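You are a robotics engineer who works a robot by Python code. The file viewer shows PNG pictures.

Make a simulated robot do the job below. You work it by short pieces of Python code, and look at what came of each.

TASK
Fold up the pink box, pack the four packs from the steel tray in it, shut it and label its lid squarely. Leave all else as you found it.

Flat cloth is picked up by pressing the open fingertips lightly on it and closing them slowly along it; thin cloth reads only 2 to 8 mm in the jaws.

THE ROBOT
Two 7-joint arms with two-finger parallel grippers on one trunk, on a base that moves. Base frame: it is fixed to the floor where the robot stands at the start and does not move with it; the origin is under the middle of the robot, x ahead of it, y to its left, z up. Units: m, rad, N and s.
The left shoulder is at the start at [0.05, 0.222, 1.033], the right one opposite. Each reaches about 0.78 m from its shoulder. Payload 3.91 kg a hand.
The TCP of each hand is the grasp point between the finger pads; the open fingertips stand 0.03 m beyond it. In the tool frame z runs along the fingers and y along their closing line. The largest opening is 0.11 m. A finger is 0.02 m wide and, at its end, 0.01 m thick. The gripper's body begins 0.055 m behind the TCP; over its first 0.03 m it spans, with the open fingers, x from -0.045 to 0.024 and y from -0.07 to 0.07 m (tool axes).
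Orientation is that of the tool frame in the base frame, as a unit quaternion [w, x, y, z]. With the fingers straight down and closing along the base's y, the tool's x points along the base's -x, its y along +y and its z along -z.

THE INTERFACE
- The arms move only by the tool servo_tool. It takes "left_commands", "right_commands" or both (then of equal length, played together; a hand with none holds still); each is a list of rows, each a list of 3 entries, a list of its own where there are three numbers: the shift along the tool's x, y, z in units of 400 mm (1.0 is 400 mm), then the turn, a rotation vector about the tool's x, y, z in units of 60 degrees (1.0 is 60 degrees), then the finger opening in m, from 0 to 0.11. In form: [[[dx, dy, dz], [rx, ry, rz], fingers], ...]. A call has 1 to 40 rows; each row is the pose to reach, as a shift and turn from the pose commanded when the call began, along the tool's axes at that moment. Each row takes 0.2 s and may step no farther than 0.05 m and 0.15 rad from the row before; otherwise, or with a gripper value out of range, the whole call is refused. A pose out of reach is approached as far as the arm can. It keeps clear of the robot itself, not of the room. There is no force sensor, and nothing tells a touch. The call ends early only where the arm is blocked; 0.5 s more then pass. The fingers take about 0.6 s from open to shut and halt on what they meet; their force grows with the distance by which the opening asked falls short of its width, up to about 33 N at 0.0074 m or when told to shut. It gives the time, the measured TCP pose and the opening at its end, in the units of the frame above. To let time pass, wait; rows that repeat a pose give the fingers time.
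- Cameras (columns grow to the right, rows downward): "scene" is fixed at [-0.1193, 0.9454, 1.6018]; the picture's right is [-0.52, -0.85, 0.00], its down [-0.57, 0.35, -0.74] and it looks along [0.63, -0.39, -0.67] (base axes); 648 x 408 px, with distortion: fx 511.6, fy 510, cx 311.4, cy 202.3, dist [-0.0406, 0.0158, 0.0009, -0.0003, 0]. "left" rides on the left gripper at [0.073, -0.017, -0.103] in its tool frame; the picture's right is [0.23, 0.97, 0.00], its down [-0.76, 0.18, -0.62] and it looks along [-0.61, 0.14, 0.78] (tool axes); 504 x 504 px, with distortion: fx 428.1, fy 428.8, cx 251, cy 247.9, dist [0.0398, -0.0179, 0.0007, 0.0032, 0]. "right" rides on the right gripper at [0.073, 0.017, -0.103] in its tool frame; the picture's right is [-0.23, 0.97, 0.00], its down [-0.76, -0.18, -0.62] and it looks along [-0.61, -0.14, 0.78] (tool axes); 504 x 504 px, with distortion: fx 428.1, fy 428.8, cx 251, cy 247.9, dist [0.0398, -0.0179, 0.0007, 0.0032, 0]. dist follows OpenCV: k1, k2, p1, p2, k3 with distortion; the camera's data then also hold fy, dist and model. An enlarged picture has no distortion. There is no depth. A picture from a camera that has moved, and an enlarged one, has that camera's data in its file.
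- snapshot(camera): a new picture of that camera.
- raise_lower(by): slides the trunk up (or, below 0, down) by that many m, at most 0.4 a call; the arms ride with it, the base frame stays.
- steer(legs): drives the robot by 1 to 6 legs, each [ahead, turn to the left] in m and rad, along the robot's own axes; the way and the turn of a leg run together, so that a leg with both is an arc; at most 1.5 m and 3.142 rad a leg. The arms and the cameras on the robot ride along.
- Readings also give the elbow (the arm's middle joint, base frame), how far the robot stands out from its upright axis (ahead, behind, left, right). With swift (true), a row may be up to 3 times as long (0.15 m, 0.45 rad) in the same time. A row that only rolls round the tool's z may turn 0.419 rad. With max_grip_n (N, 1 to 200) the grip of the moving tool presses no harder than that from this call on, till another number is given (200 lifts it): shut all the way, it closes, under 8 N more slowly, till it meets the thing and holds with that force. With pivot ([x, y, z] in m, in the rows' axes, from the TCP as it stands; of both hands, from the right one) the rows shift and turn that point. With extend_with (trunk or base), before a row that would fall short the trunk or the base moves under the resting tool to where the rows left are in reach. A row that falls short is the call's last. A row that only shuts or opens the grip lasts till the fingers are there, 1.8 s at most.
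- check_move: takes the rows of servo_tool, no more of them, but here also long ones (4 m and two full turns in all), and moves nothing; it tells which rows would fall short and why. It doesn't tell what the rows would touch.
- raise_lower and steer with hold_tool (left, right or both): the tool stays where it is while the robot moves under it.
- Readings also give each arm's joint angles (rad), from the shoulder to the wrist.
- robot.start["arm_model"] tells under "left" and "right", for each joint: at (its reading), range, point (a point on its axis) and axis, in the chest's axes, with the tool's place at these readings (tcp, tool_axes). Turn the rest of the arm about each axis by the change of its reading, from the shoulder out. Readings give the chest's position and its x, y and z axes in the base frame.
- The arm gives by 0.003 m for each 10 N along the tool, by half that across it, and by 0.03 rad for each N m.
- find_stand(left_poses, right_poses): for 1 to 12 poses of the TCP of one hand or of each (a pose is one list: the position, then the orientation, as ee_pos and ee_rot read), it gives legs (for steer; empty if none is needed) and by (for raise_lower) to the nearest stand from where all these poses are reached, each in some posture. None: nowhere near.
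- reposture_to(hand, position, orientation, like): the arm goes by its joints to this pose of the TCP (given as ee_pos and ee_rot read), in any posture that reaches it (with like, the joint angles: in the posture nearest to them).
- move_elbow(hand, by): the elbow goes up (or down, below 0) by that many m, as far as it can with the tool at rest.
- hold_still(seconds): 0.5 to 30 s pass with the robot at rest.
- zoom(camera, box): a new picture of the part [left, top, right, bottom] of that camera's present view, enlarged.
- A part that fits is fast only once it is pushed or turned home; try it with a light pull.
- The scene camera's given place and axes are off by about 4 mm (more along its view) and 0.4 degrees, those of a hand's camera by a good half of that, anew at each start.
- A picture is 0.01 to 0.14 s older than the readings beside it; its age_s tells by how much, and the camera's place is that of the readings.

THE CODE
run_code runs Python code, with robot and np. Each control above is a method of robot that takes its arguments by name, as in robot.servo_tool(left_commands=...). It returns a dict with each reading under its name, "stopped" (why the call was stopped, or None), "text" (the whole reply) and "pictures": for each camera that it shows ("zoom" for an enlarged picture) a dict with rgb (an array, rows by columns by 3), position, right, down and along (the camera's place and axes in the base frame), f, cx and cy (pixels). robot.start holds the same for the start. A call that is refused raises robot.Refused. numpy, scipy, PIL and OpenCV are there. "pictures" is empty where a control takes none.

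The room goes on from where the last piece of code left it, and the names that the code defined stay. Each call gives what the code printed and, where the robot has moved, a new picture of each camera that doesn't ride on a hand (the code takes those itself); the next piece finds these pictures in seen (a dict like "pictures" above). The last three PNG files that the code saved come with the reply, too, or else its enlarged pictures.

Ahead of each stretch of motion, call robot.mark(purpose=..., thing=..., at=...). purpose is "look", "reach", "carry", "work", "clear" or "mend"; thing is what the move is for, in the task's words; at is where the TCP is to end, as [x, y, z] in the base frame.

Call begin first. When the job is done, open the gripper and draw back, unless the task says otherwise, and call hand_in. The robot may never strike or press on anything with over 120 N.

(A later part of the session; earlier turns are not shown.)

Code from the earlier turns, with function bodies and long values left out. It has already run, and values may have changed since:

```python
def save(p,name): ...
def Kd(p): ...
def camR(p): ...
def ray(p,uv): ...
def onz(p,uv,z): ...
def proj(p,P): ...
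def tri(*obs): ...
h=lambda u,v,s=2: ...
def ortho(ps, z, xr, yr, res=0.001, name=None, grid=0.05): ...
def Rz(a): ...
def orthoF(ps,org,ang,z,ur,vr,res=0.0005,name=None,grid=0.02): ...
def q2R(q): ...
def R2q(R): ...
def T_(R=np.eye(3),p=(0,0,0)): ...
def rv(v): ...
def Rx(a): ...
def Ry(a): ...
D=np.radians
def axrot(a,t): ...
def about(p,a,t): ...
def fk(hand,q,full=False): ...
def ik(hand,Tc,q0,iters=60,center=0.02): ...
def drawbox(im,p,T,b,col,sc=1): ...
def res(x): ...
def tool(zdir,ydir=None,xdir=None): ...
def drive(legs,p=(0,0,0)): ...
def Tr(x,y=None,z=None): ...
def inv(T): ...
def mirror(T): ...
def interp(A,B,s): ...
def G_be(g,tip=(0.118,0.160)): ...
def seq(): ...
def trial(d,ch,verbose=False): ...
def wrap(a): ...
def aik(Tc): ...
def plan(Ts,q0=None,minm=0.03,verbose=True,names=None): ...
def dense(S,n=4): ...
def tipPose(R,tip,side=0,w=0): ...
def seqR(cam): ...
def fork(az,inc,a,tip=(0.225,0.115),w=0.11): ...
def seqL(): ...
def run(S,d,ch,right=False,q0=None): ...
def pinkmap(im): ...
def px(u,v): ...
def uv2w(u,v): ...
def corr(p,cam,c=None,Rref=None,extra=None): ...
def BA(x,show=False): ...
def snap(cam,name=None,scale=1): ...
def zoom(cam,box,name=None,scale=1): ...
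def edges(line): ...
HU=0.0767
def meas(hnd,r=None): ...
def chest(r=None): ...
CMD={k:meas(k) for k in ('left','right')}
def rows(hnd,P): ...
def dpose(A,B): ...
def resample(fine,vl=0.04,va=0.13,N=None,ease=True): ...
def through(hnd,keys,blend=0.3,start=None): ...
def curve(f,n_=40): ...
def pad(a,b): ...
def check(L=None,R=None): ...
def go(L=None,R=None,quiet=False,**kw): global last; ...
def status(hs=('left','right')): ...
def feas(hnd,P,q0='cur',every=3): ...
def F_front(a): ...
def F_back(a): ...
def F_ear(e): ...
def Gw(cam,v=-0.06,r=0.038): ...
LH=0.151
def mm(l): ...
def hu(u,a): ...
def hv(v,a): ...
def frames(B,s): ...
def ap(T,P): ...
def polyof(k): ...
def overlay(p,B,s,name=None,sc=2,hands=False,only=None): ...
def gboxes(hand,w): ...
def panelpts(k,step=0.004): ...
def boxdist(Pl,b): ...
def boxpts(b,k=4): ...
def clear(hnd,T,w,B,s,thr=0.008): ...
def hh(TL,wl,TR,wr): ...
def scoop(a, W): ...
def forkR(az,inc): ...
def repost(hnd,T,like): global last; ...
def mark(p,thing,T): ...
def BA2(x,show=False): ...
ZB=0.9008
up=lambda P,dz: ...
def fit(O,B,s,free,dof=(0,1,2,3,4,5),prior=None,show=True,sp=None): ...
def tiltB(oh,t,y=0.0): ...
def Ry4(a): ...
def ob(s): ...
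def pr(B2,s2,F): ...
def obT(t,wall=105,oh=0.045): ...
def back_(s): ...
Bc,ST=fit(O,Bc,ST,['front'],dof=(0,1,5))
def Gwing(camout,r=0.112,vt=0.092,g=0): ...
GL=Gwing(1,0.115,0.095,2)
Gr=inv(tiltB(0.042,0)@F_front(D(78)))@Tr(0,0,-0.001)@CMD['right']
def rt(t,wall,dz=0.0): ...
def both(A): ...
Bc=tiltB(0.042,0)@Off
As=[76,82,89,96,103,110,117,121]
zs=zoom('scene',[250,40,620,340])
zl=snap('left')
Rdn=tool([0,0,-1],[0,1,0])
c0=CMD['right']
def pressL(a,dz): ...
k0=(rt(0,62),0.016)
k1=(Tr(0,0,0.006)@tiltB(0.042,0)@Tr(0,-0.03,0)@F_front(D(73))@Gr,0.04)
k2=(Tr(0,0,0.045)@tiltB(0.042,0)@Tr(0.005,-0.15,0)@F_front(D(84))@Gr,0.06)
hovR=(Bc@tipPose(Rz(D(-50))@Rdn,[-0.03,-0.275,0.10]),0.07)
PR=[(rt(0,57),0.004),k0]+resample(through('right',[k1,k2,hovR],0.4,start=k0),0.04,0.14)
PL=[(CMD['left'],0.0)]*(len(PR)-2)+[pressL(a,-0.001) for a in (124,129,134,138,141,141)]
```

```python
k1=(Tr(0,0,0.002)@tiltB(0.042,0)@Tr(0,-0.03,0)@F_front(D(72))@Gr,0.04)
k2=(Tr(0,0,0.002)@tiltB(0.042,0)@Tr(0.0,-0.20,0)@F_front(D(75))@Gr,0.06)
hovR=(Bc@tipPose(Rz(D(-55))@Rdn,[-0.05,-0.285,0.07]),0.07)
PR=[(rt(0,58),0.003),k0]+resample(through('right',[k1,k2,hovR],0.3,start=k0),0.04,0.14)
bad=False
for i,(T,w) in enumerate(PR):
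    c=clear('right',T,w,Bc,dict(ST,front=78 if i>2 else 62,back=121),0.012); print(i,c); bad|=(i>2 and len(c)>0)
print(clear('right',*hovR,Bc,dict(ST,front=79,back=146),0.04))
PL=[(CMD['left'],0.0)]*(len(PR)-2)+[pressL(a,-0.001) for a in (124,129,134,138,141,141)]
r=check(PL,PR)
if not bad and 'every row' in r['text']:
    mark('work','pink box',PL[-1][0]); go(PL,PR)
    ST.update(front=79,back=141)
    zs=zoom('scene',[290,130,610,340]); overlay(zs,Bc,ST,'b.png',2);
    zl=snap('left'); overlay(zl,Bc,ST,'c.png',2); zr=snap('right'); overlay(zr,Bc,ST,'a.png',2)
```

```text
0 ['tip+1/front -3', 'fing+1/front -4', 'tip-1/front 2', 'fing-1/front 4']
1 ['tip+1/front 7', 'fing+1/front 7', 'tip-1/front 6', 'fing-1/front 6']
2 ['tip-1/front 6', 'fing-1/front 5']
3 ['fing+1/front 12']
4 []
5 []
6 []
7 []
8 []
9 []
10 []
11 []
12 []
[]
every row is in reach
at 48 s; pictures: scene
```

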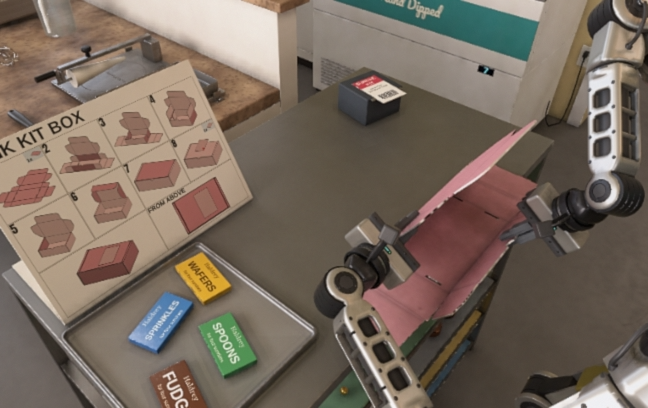

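```python
mark('work','pink box',PL[-1][0]); go(PL,PR)
ST.update(front=79,back=141)
zs=zoom('scene',[290,130,610,340]); overlay(zs,Bc,ST,'b.png',2);
zl=snap('left'); overlay(zl,Bc,ST,'c.png',2); zr=snap('right'); overlay(zr,Bc,ST,'a.png',2);
```

```text
left t=52.0 err mm (table axes) [0.4 0.1 3.8] rot deg [-0.4 -1.4 -0. ] w 0.0026 q [ 0.31  0.6  -0.28  1.73  2.14 -1.25  0.95] chest z 1.1483
right t=52.0 err mm (table axes) [0.8 1.5 2.3] rot deg [0.2 0.  0.3] w 0.0696 q [ 2.15  1.18 -2.09  2.08 -1.37  1.49 -1.33] chest z 1.1483
at 52 s; pictures: scene, b.png, c.png, a.png
```

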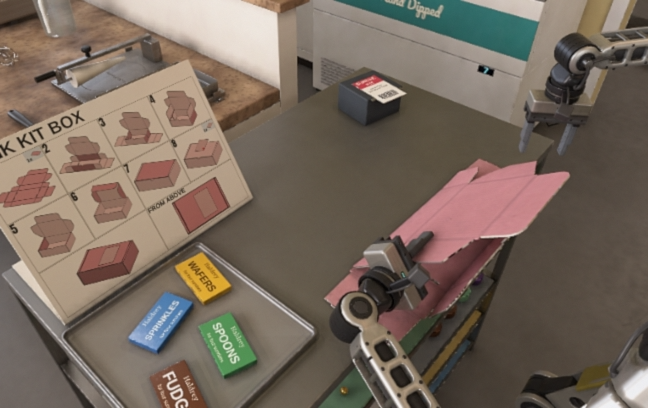

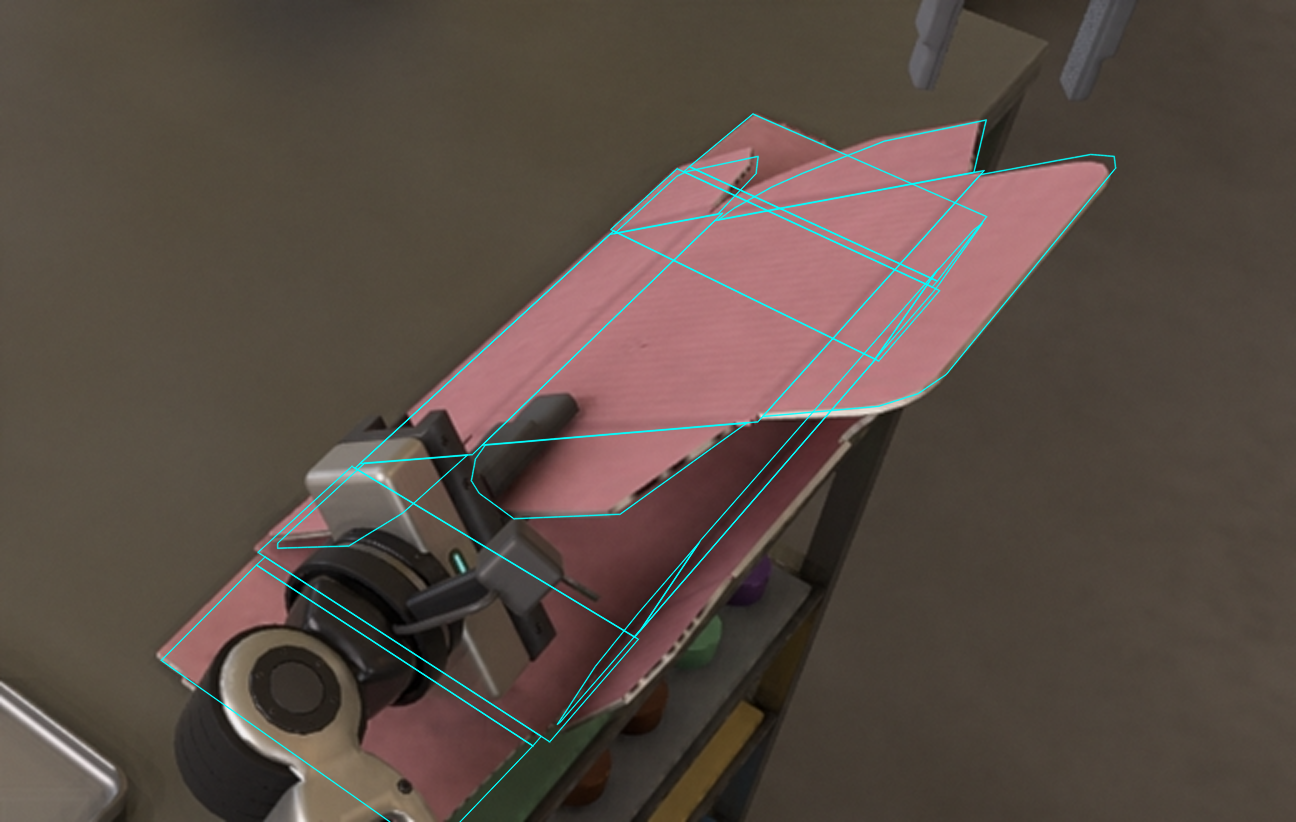

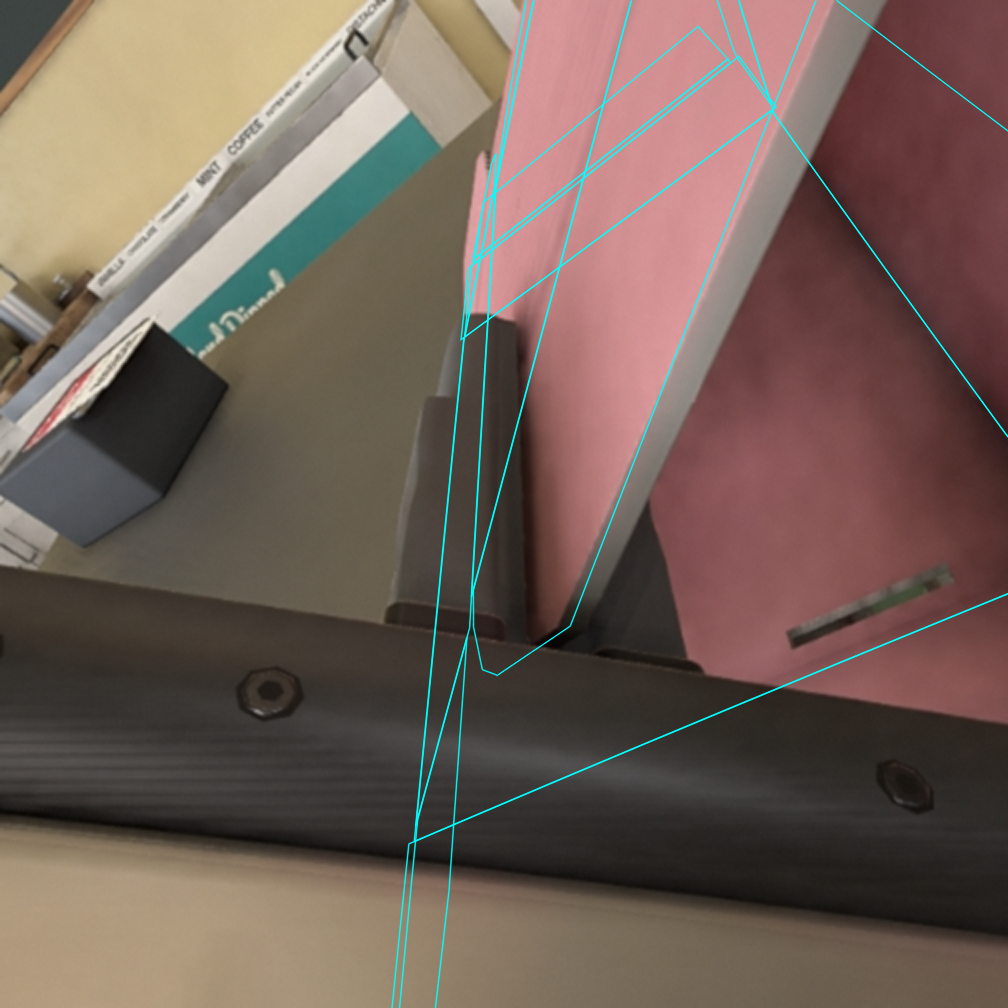

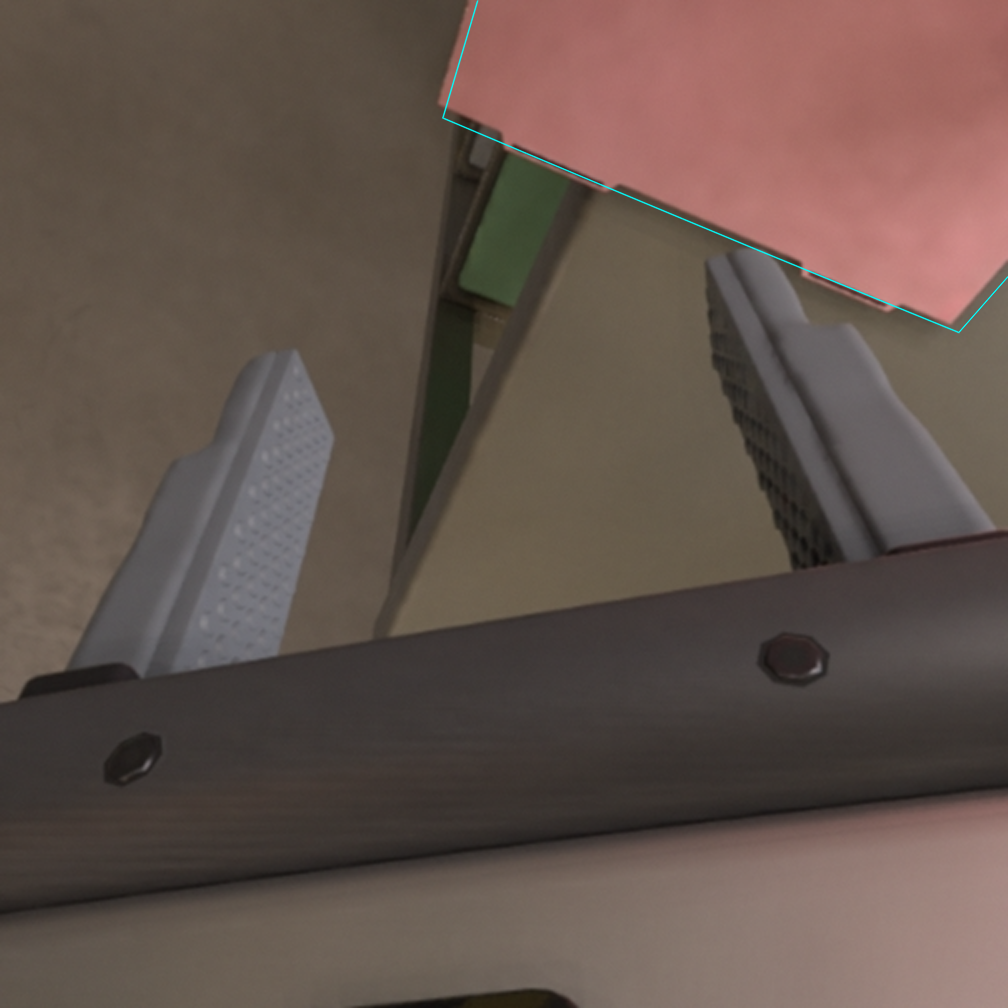

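```python
zs2=zoom('scene',[400,140,580,260]); overlay(zs2,Bc,dict(ST,front=57,back=136,lid=4),'a.png',2)
O=[(zs,2,'innerR',(71.5,270),(753,113)),(zs,2,'innerL',(71.5,270),(157,655)),(zr,2,'innerR',(-71.5,270),(439,104)),(zr,2,'innerR',(71.5,270),(953,324)),(zl,2,'floor',(-56.3,112),(948,573)),(zl,2,'floor',(-24.8,112),(789,641)),
 (zs,2,'efL',(-132,188.3),(623,702)),(zs,2,'front',(-150.2,116),(732,577)),(zs,2,'front',(-150.2,11),(841,439)),
 (zs,2,'ebR',(132,188.3,-3),(752,149)),(zs,2,'back',(151,-116,-3),(712,209)),(zs,2,'wingR',(272,171.8,-3),(977,123)),(zs,2,'wingL',(272,171.8,-3),(615,511)),(zs,2,'lid',(299,108,-3),(755,416))]
B,s=fit(O,Bc,dict(ST,front=57,back=137),['front','back','lid','ebR'],dof=(0,1,5))
```

```text
innerR [ 71.5 270. ] 1.1
  innerL [ 71.5 270. ] 2.1
  innerR [-71.5 270. ] 1.0
  innerR [ 71.5 270. ] 1.7
  floor [-56.3 112. ] 2.1
  floor [-24.8 112. ] 2.3
  efL [-132.   188.3] 3.5
  front [-150.2  116. ] 1.3
  front [-150.2   11. ] 3.6
  ebR [132.  188.3  -3. ] 0.5
  back [ 151. -116.   -3.] 2.9
  wingR [272.  171.8  -3. ] 3.7
  wingL [272.  171.8  -3. ] 0.8
  lid [299. 108.  -3.] 1.9
box in table frame mm [34.   0.5  3. ] rot deg [ 0.   0.  -0.2] {'front': np.float64(63.4), 'back': np.float64(139.8), 'lid': np.float64(2.4), 'ebR': np.float64(-1.1)}
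at 52 s; pictures: a.png
```

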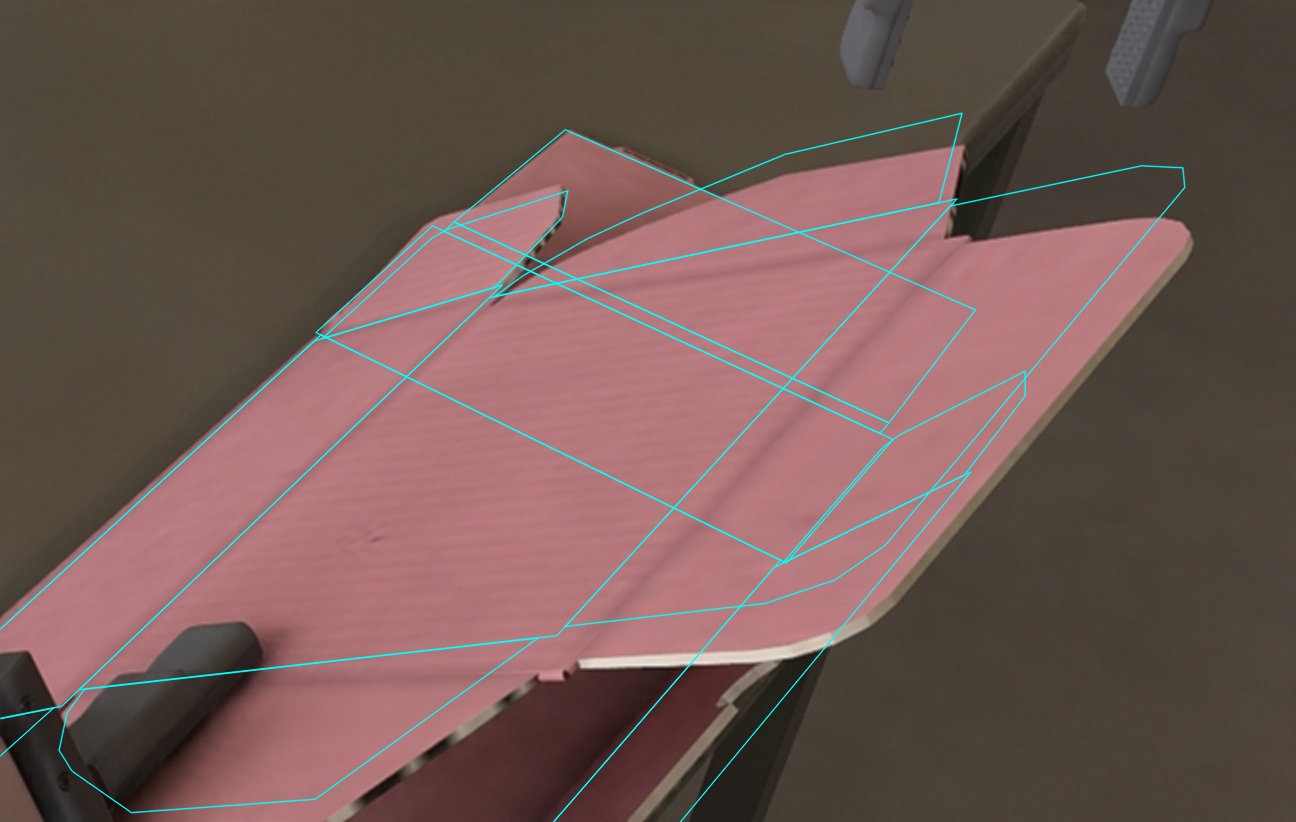

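```python
def lidL(a,l,dz=0.0,w=0.0): return (Tr(0,0,dz)@Bc@F_back(D(a))@hu(LH,l)@GL,w)
for a,l in ((147,-9),(152,-16),(155,-21)):
    print(a,l,[c for c in clear('left',lidL(a,l,0.001)[0],0.003,Bc,dict(ST,front=62,back=a,lid=l),0.014) if not c.startswith(('tip','fing'))])
PL=[lidL(145,-6,-0.001),lidL(150,-13,-0.001),lidL(153,-18,-0.001),lidL(153,-18,-0.001)]
mark('work','pink box',PL[-1][0]); go(PL)
zs2=zoom('scene',[290,130,610,340]); overlay(zs2,Bc,dict(ST,front=62,back=150,lid=-14),'a.png',2);
```

```text
147 -9 ['rail/wingL 6', 'motor/ebL 14', 'rail/outerL 10', 'rail/rimL 10', 'body/rimL 12', 'rail/innerL 10', 'body/innerL 12', 'wrist/innerL 12', 'wrist/TABLE 13']
152 -16 ['rail/wingL 6', 'motor/ebL 13', 'rail/outerL 6', 'body/outerL 13', 'rail/rimL 6', 'body/rimL 9', 'rail/innerL 7', 'body/innerL 8', 'wrist/innerL 8', 'wrist/TABLE 9']
155 -21 ['rail/wingL 6', 'motor/ebL 13', 'rail/outerL 5', 'body/outerL 12', 'rail/rimL 5', 'body/rimL 8', 'rail/innerL 5', 'body/innerL 7', 'wrist/innerL 7', 'wrist/TABLE 7']
left t=53.3 err mm (table axes) [-0.6  0.2  9.4] rot deg [-1.  -2.9  0.3] w 0.0048 q [ 0.29  0.61 -0.28  1.73  2.15 -1.24  1.  ] chest z 1.1483
at 53 s; pictures: scene, a.png
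```

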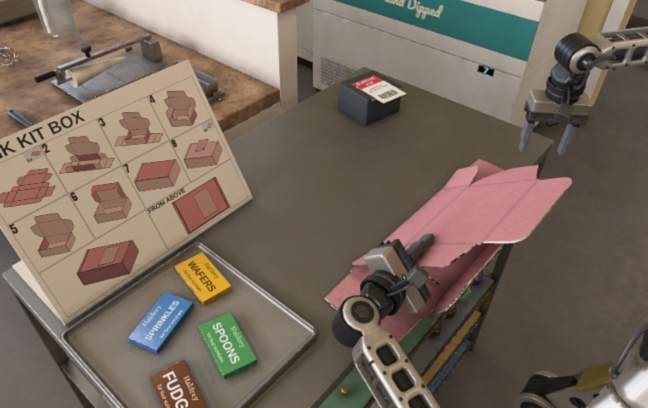

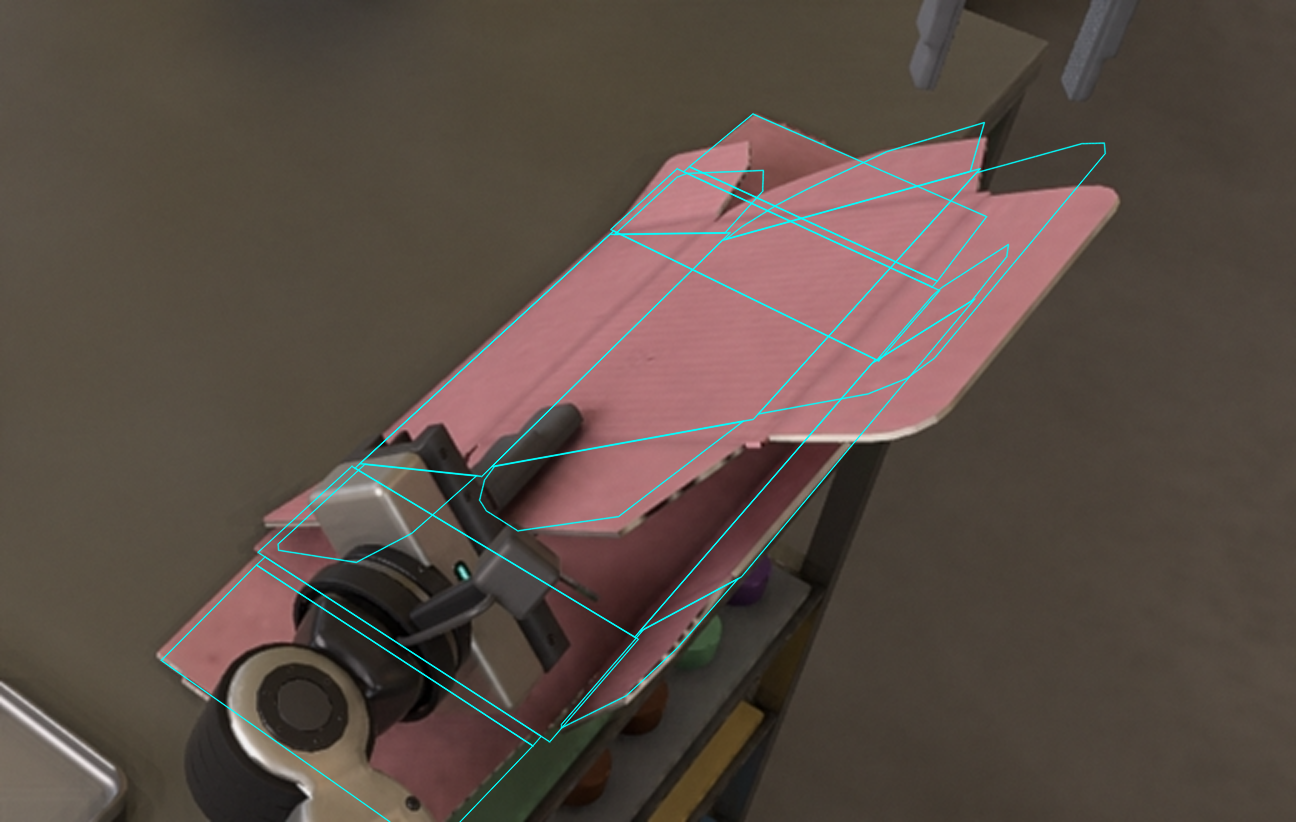

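```python
PL=[lidL(146,-6,0.0)]+[lidL(a,0,0.001) for a in (140,133,126,119,112,105,98,93,91)]
holdR=(Bc@tipPose(Rdn,[0.008,-0.04,-0.003]),0.07)
k1=(Bc@tipPose(Rz(D(-15))@Rdn,[0.0,-0.10,0.085]),0.07); k2=(Bc@tipPose(Rdn,[0.008,-0.04,0.04]),0.07)
PRa=resample(through('right',[k1,k2,(Bc@tipPose(Rdn,[0.008,-0.04,0.005]),0.07)],0.4),0.04,0.14)+[holdR]
PR=[(CMD['right'],0.07)]*6+PRa
PL,PR=pad(PL,PR); aa=[146,140,133,126,119,112,105,98,93]+[91]*30
for i,(T,w) in enumerate(PR): print(i,clear('right',T,w,Bc,dict(ST,front=62,back=aa[max(i-1,0)]),0.015),round(hh(PL[i][0],0.003,T,w),3))
r=check(PL,PR)
```

```text
0 [] 0.305
1 [] 0.304
2 [] 0.303
3 [] 0.303
4 [] 0.304
5 [] 0.305
6 [] 0.296
7 [] 0.274
8 [] 0.24
9 [] 0.206
10 [] 0.174
11 [] 0.138
12 [] 0.101
13 [] 0.08
14 ['tip+1/floor 5', 'tip-1/floor 5', 'tip+1/TABLE 8', 'tip-1/TABLE 8'] 0.08
15 ['tip+1/floor -3', 'tip-1/floor -3', 'tip+1/TABLE 0', 'tip-1/TABLE 0'] 0.08
every row is in reach
at 55 s; pictures: scene
```

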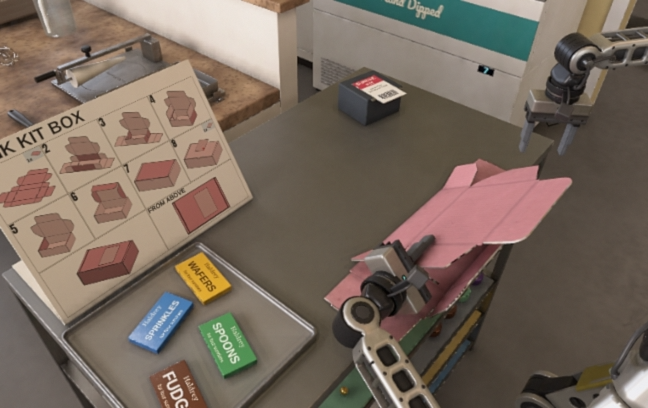

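```python
mark('work','pink box',PL[-1][0]); go(PL,PR)
T=CMD['left']
mark('clear','pink box',T); go([(T,0.02),(T,0.045),(T,0.07)])
ST.update(front=62,back=85)
zs=zoom('scene',[290,50,620,340]); overlay(zs,Bc,ST,'b.png',2);
zl=snap('left'); overlay(zl,Bc,ST,'c.png',2); zr=snap('right'); overlay(zr,Bc,ST,'a.png',2); status()
```

```text
left t=58.1 err mm (table axes) [-1.1 -1.5  2.3] rot deg [ 0.1 -0.9  0.1] w 0.0023 q [ 0.73  0.56 -0.5   1.36  2.23 -1.31  1.82] chest z 1.147
right t=58.1 err mm (table axes) [ 0.7 -0.5  5.8] rot deg [ 0.2 -0.4  0.3] w 0.0695 q [ 1.82  0.34 -1.96  1.68 -1.37  1.25 -1.86] chest z 1.147
left t=59.5 err mm (table axes) [ 0.7 -1.9  0.1] rot deg [-0.1 -0.   0.1] w 0.0697 q [ 0.73  0.56 -0.5   1.35  2.23 -1.31  1.82] chest z 1.1468
left t=59.5 err mm (table axes) [ 0.7 -1.9  0.1] rot deg [-0.1 -0.   0.1] w 0.0697 q [ 0.73  0.56 -0.5   1.35  2.23 -1.31  1.82] chest z 1.1468
right t=59.5 err mm (table axes) [ 0.8 -0.4  5.8] rot deg [ 0.1 -0.4  0.3] w 0.0695 q [ 1.82  0.34 -1.96  1.68 -1.36  1.25 -1.86] chest z 1.1468
at 60 s; pictures: scene, b.png, c.png, a.png
```

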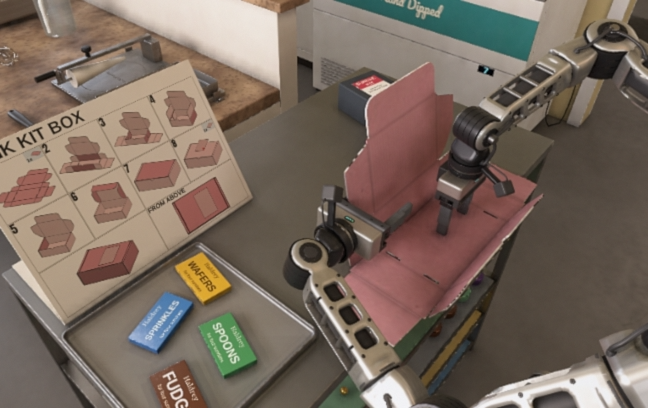

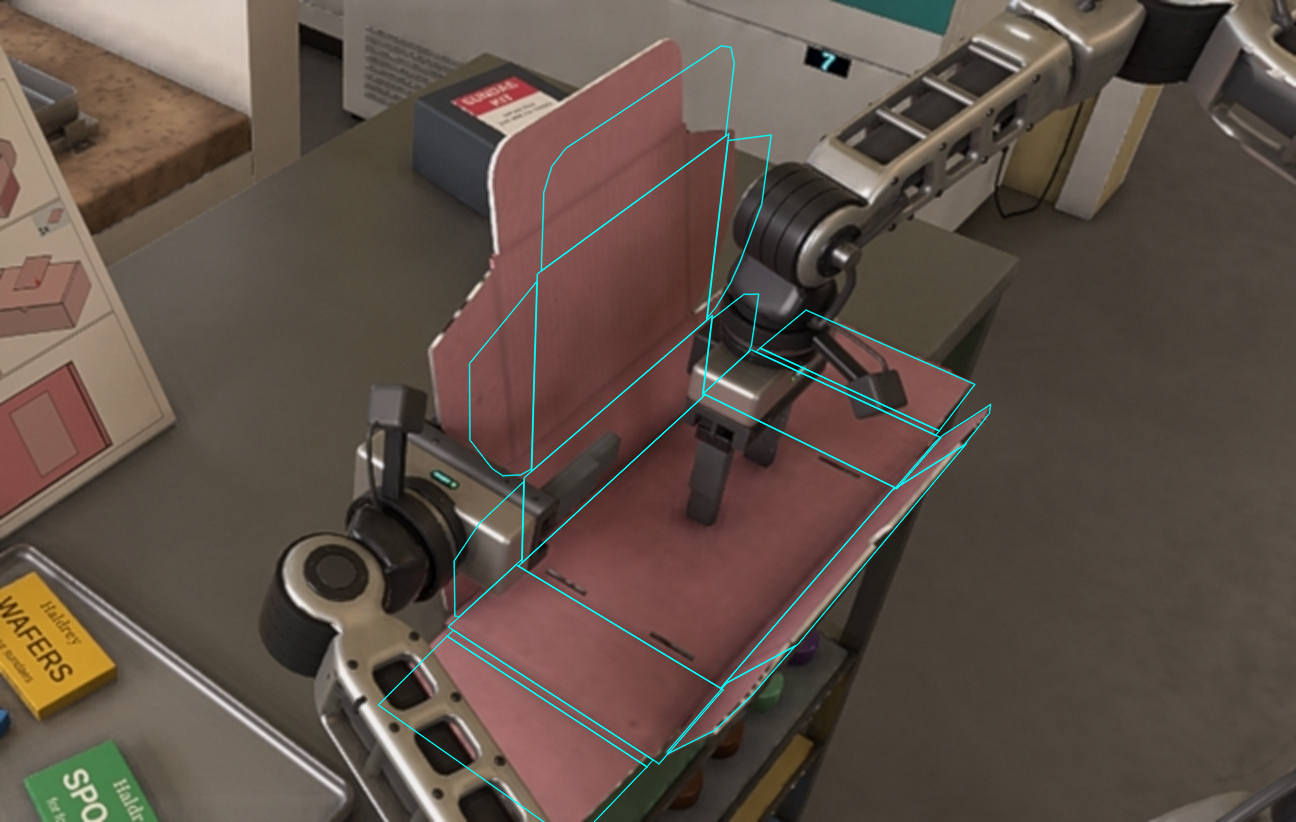

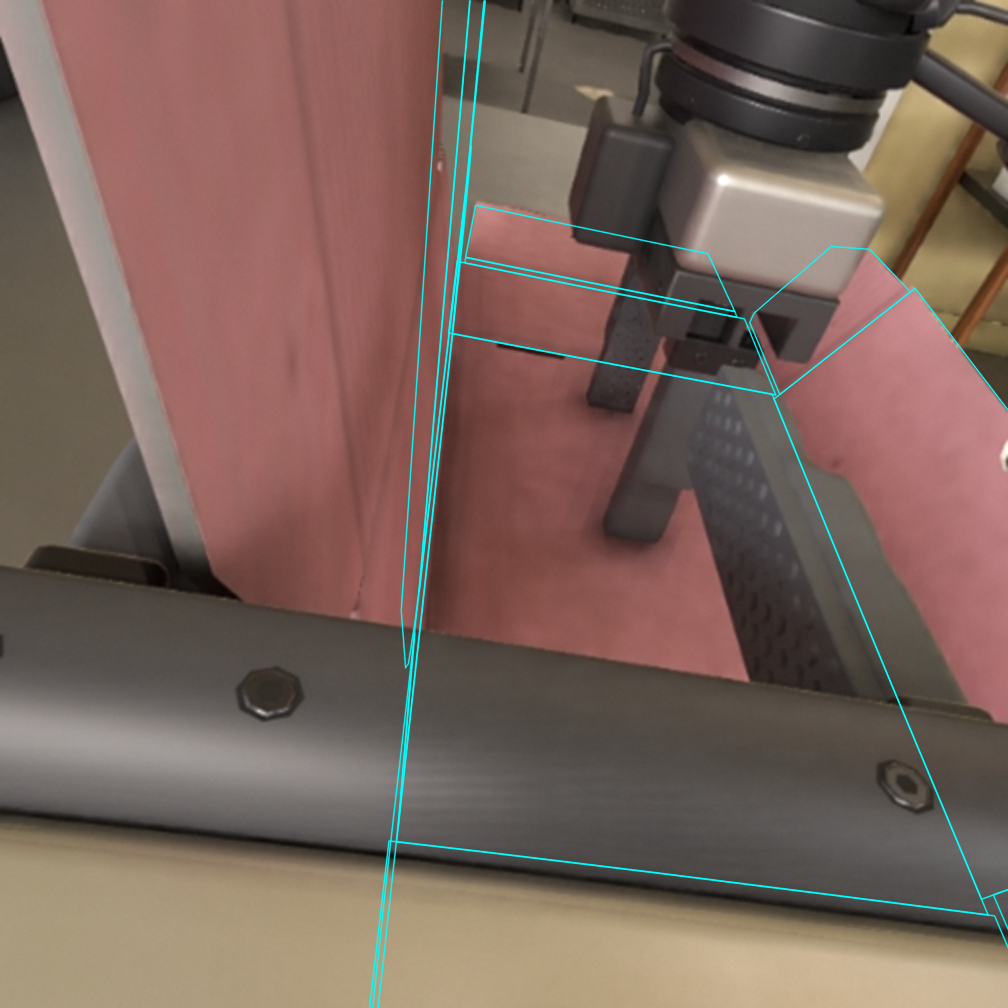

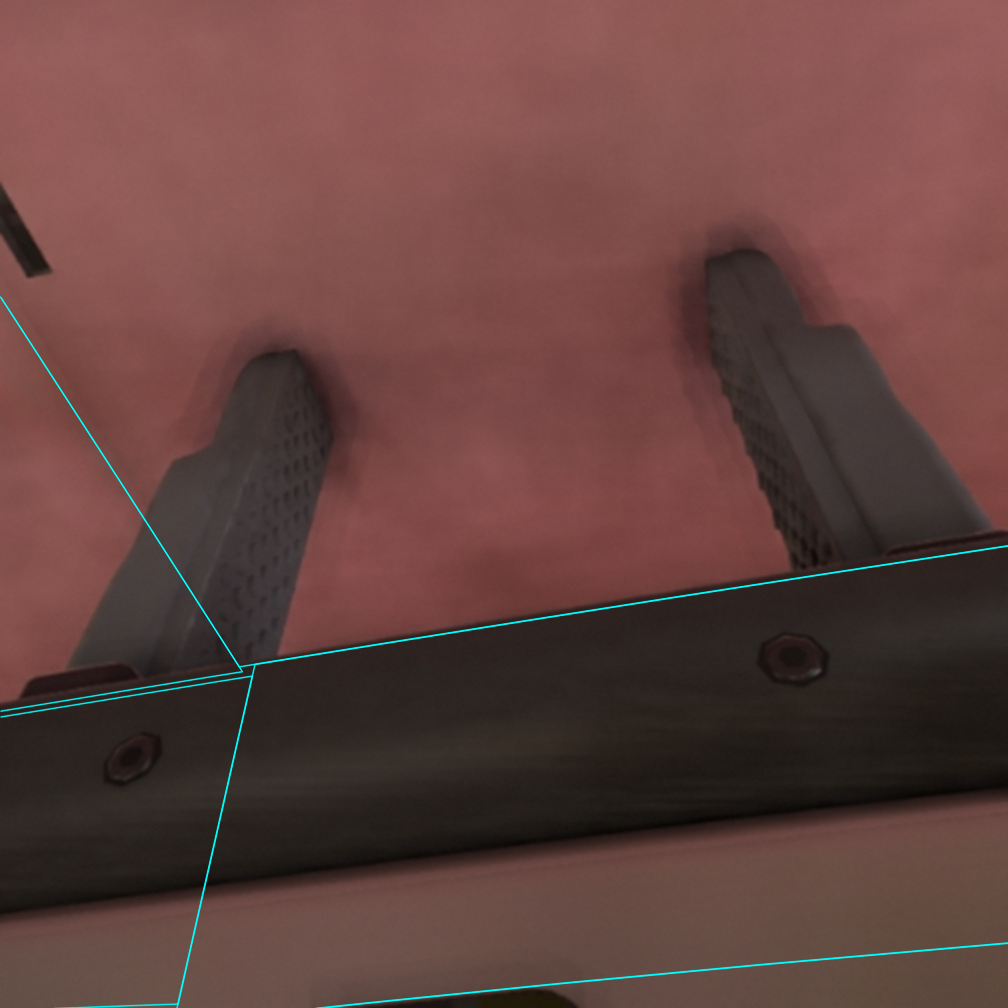

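```python
O=[(zs,2,'innerR',(71.5,270),(806,310)),(zs,2,'innerR',(-71.5,270),(975,385)),(zs,2,'floor',(-56.3,112),(693,659)),(zs,2,'floor',(-24.8,112),(651,634)),(zs,2,'floor',(56.3,112),(548,571)),(zs,2,'floor',(-56.3,-112),(858,476)),
 (zr,2,'floor',(-24.8,-110),(51,271)),(zr,2,'floor',(-24.8,-114.2),(30,277)),(zl,2,'innerR',(71.5,270),(476,203)),(zl,2,'floor',(56.3,-112),(498,346)),(zl,2,'front',(-150.2,-116),(914,289)),
 (zs,2,'efL',(-132,188.3),(718,731)),(zs,2,'front',(-150.2,116),(793,643)),(zs,2,'front',(-150.2,11),(870,543)),
 (zs,2,'wingR',(272,171.8),(734,131)),(zs,2,'wingL',(272,171.8),(434,350)),(zs,2,'lid',(299,108),(494,262)),(zs,2,'lid',(299,-108),(689,131)),(zl,2,'wingL',(217,171.8),(208,565)),(zl,2,'back',(151,116),(359,612))]
B,s=fit(O,Bc,dict(ST,front=62,back=77),['front','back','lid','wingL'],dof=(0,1,2,5))
print(clear('left',meas('left'),0.07,B,s,0.02))
za=zoom('left',[0,150,200,350],'a.png',1.6)
```

```text
innerR [ 71.5 270. ] 0.6
  innerR [-71.5 270. ] 1.0
  floor [-56.3 112. ] 1.3
  floor [-24.8 112. ] 0.6
  floor [ 56.3 112. ] 0.9
  floor [ -56.3 -112. ] 2.7
  floor [ -24.8 -110. ] 0.9
  floor [ -24.8 -114.2] 1.3
  innerR [ 71.5 270. ] 1.0
  floor [  56.3 -112. ] 2.8
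  front [-150.2 -116. ] 0.4
  efL [-132.   188.3] 5.1
  front [-150.2  116. ] 0.1
  front [-150.2   11. ] 4.1
  wingR [272.  171.8] 3.9
  wingL [272.  171.8] 1.0
  lid [299. 108.] 1.9
  lid [ 299. -108.] 4.7
  wingL [217.  171.8] 2.2
  back [151. 116.] 0.6
box in table frame mm [35.6 -1.   2.9] rot deg [ 0.   0.  -0.4] {'front': np.float64(61.7), 'back': np.float64(78.9), 'lid': np.float64(-1.9), 'wingL': np.float64(2.3)}
['tip-1/lid 2', 'fing-1/lid 10', 'tip-1/wingL 2', 'fing-1/wingL 3', 'rail/wingL 5', 'motor/wingL 19', 'motor/ebL 16']
at 60 s; pictures: a.png
```

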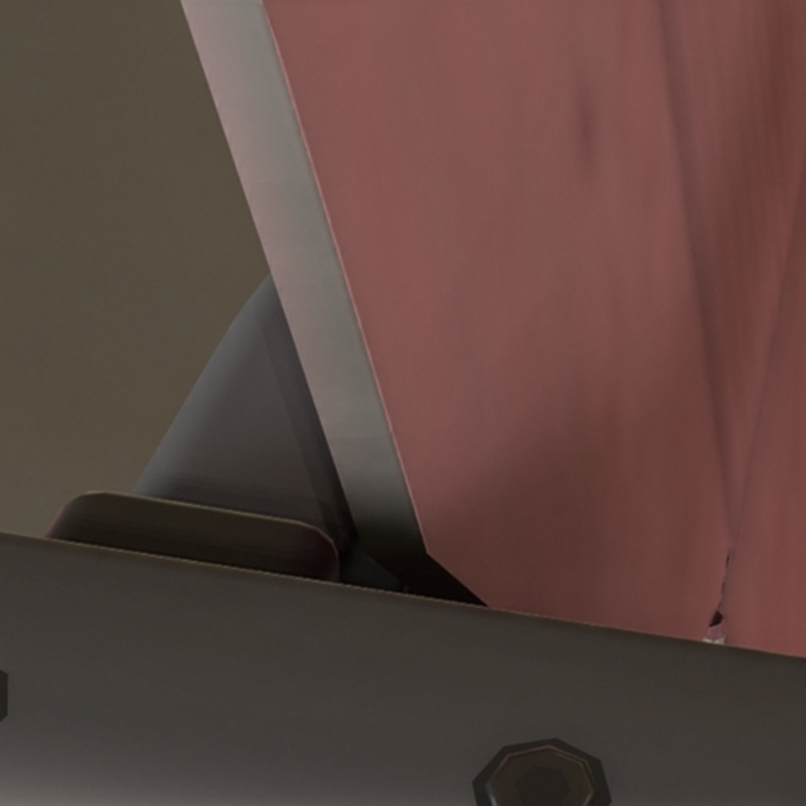

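```python
Bc=B.copy(); Bc[2,3]=ZB; ST.update(s); ST['wingL']=0
def stickR(tilt,lean=0,yaw=0):
    """fingers down, wrist tilted outward (left) by tilt and toward the robot by lean"""
    return Ry(D(-lean))@Rx(D(-tilt))@Rz(D(yaw))@Rdn
print(stickR(45),stickR(0,20))
c0=CMD['left']
k1=(c0@Tr(0,0,-0.10),0.07)
pre=(Bc@tipPose(stickR(45),[0.118,0.205,0.04]),0.0)
PL=resample(through('left',[k1,pre],0.25),0.04,0.14)
for i,(T,w) in enumerate(PL): print(i,clear('left',T,w,Bc,dict(ST,back=76),0.008))
r=check(PL)
if 'every row' in r['text']:
    mark('reach','pink box',pre[0]); go(PL)
    zs=zoom('scene',[290,50,620,340]); overlay(zs,Bc,ST,'b.png',2);
    zl=snap('left'); overlay(zl,Bc,ST,'c.png',2);
```

```text
[[-1.      0.      0.    ]
 [ 0.      0.7071 -0.7071]
 [ 0.     -0.7071 -0.7071]] [[-0.9397  0.      0.342 ]
 [ 0.      1.      0.    ]
 [-0.342   0.     -0.9397]]
0 ['tip-1/lid 5', 'tip-1/wingL -4', 'fing-1/wingL -5']
1 ['tip-1/wingL -5', 'fing-1/wingL 5']
2 []
3 []
4 []
5 []
6 []
7 []
8 []
9 []
10 []
11 []
12 []
13 []
14 []
15 []
every row is in reach
left t=63.2 err mm (table axes) [ 1.5 -0.6  0.5] rot deg [-0.2 -0.1 -0.2] w 0.0002 q [ 1.05  0.6  -0.66  1.06  1.68 -1.65  0.27] chest z 1.1483
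at 63 s; pictures: scene, b.png, c.png
```

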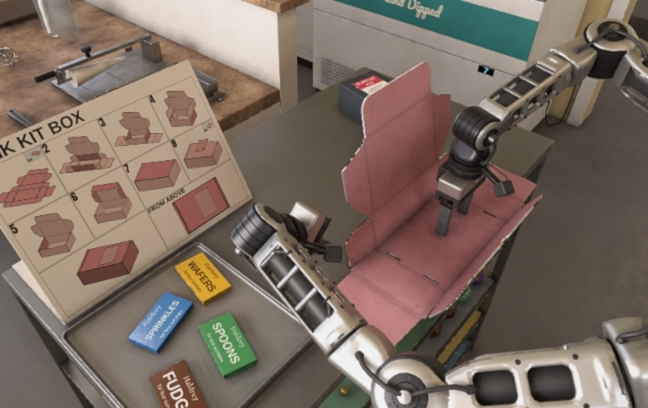

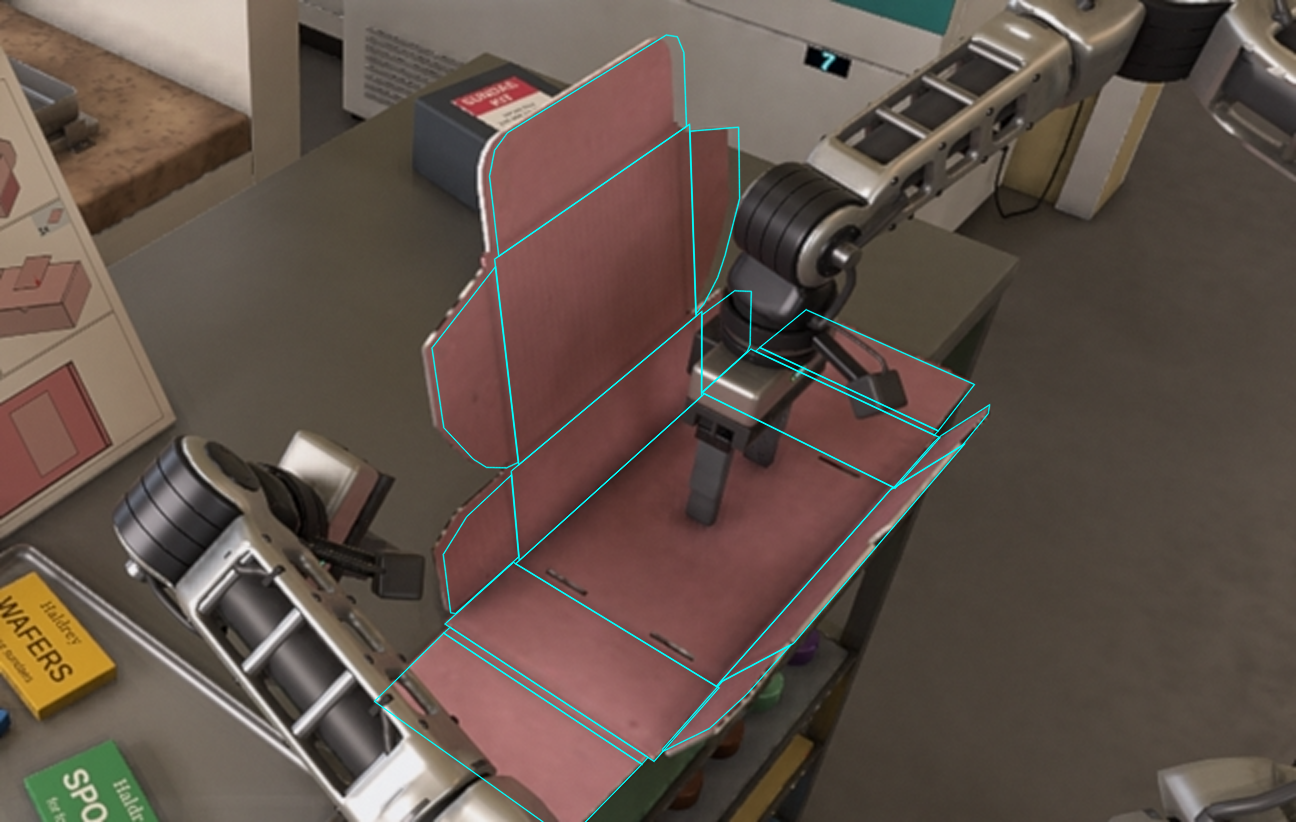

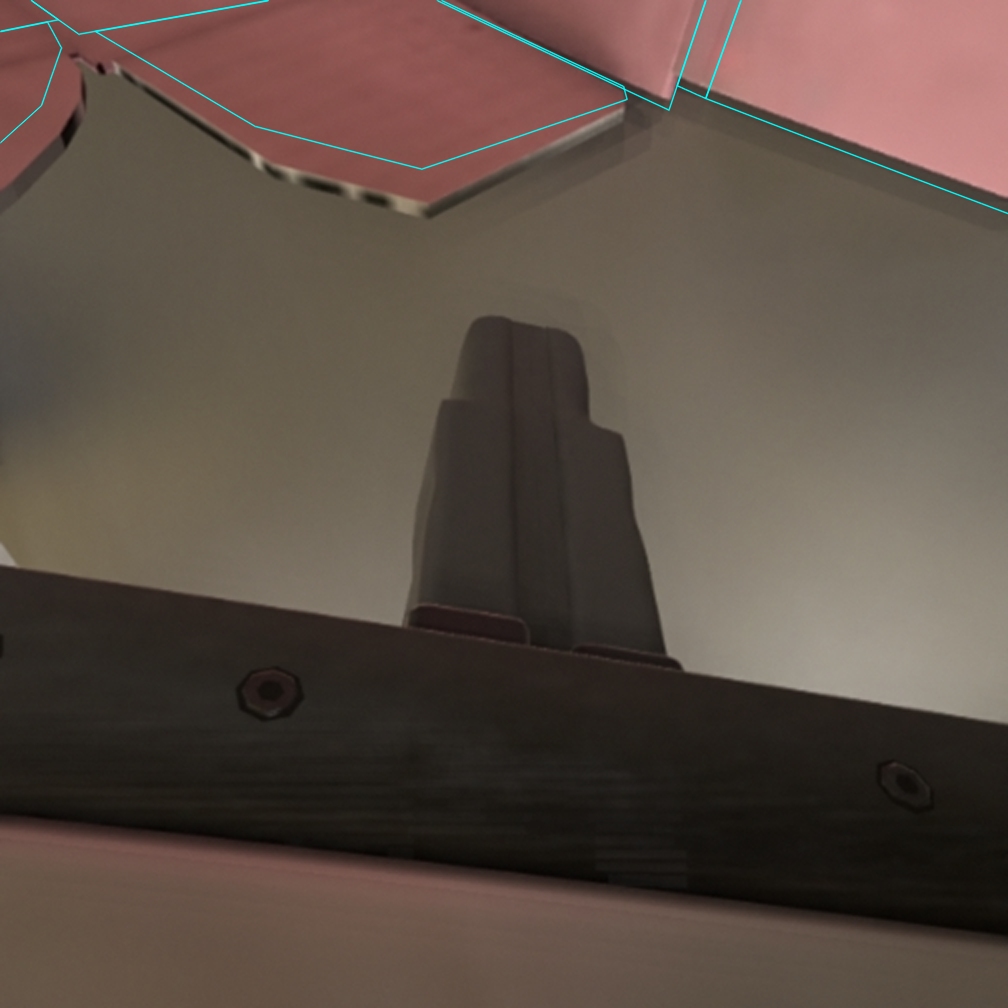

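```python
HZ=0.0
def hu(u,a): return about([u,0,HZ],[0,-1,0],D(a))
def hv(v,a): return about([0,v,HZ],[1,0,0],D(a))
def F_front(a): return about([-HU,0,HZ],[0,1,0],a)
def F_back(a): return about([HU,0,HZ],[0,-1,0],a)
z1=zoom('scene',[330,170,450,290],'a.png',2); z2=zoom('scene',[390,240,510,330],'b.png',2);  z3=zoom('scene',[335,55,465,175],'c.png',2)
```

```text
at 63 s; pictures: a.png, b.png, c.png
```

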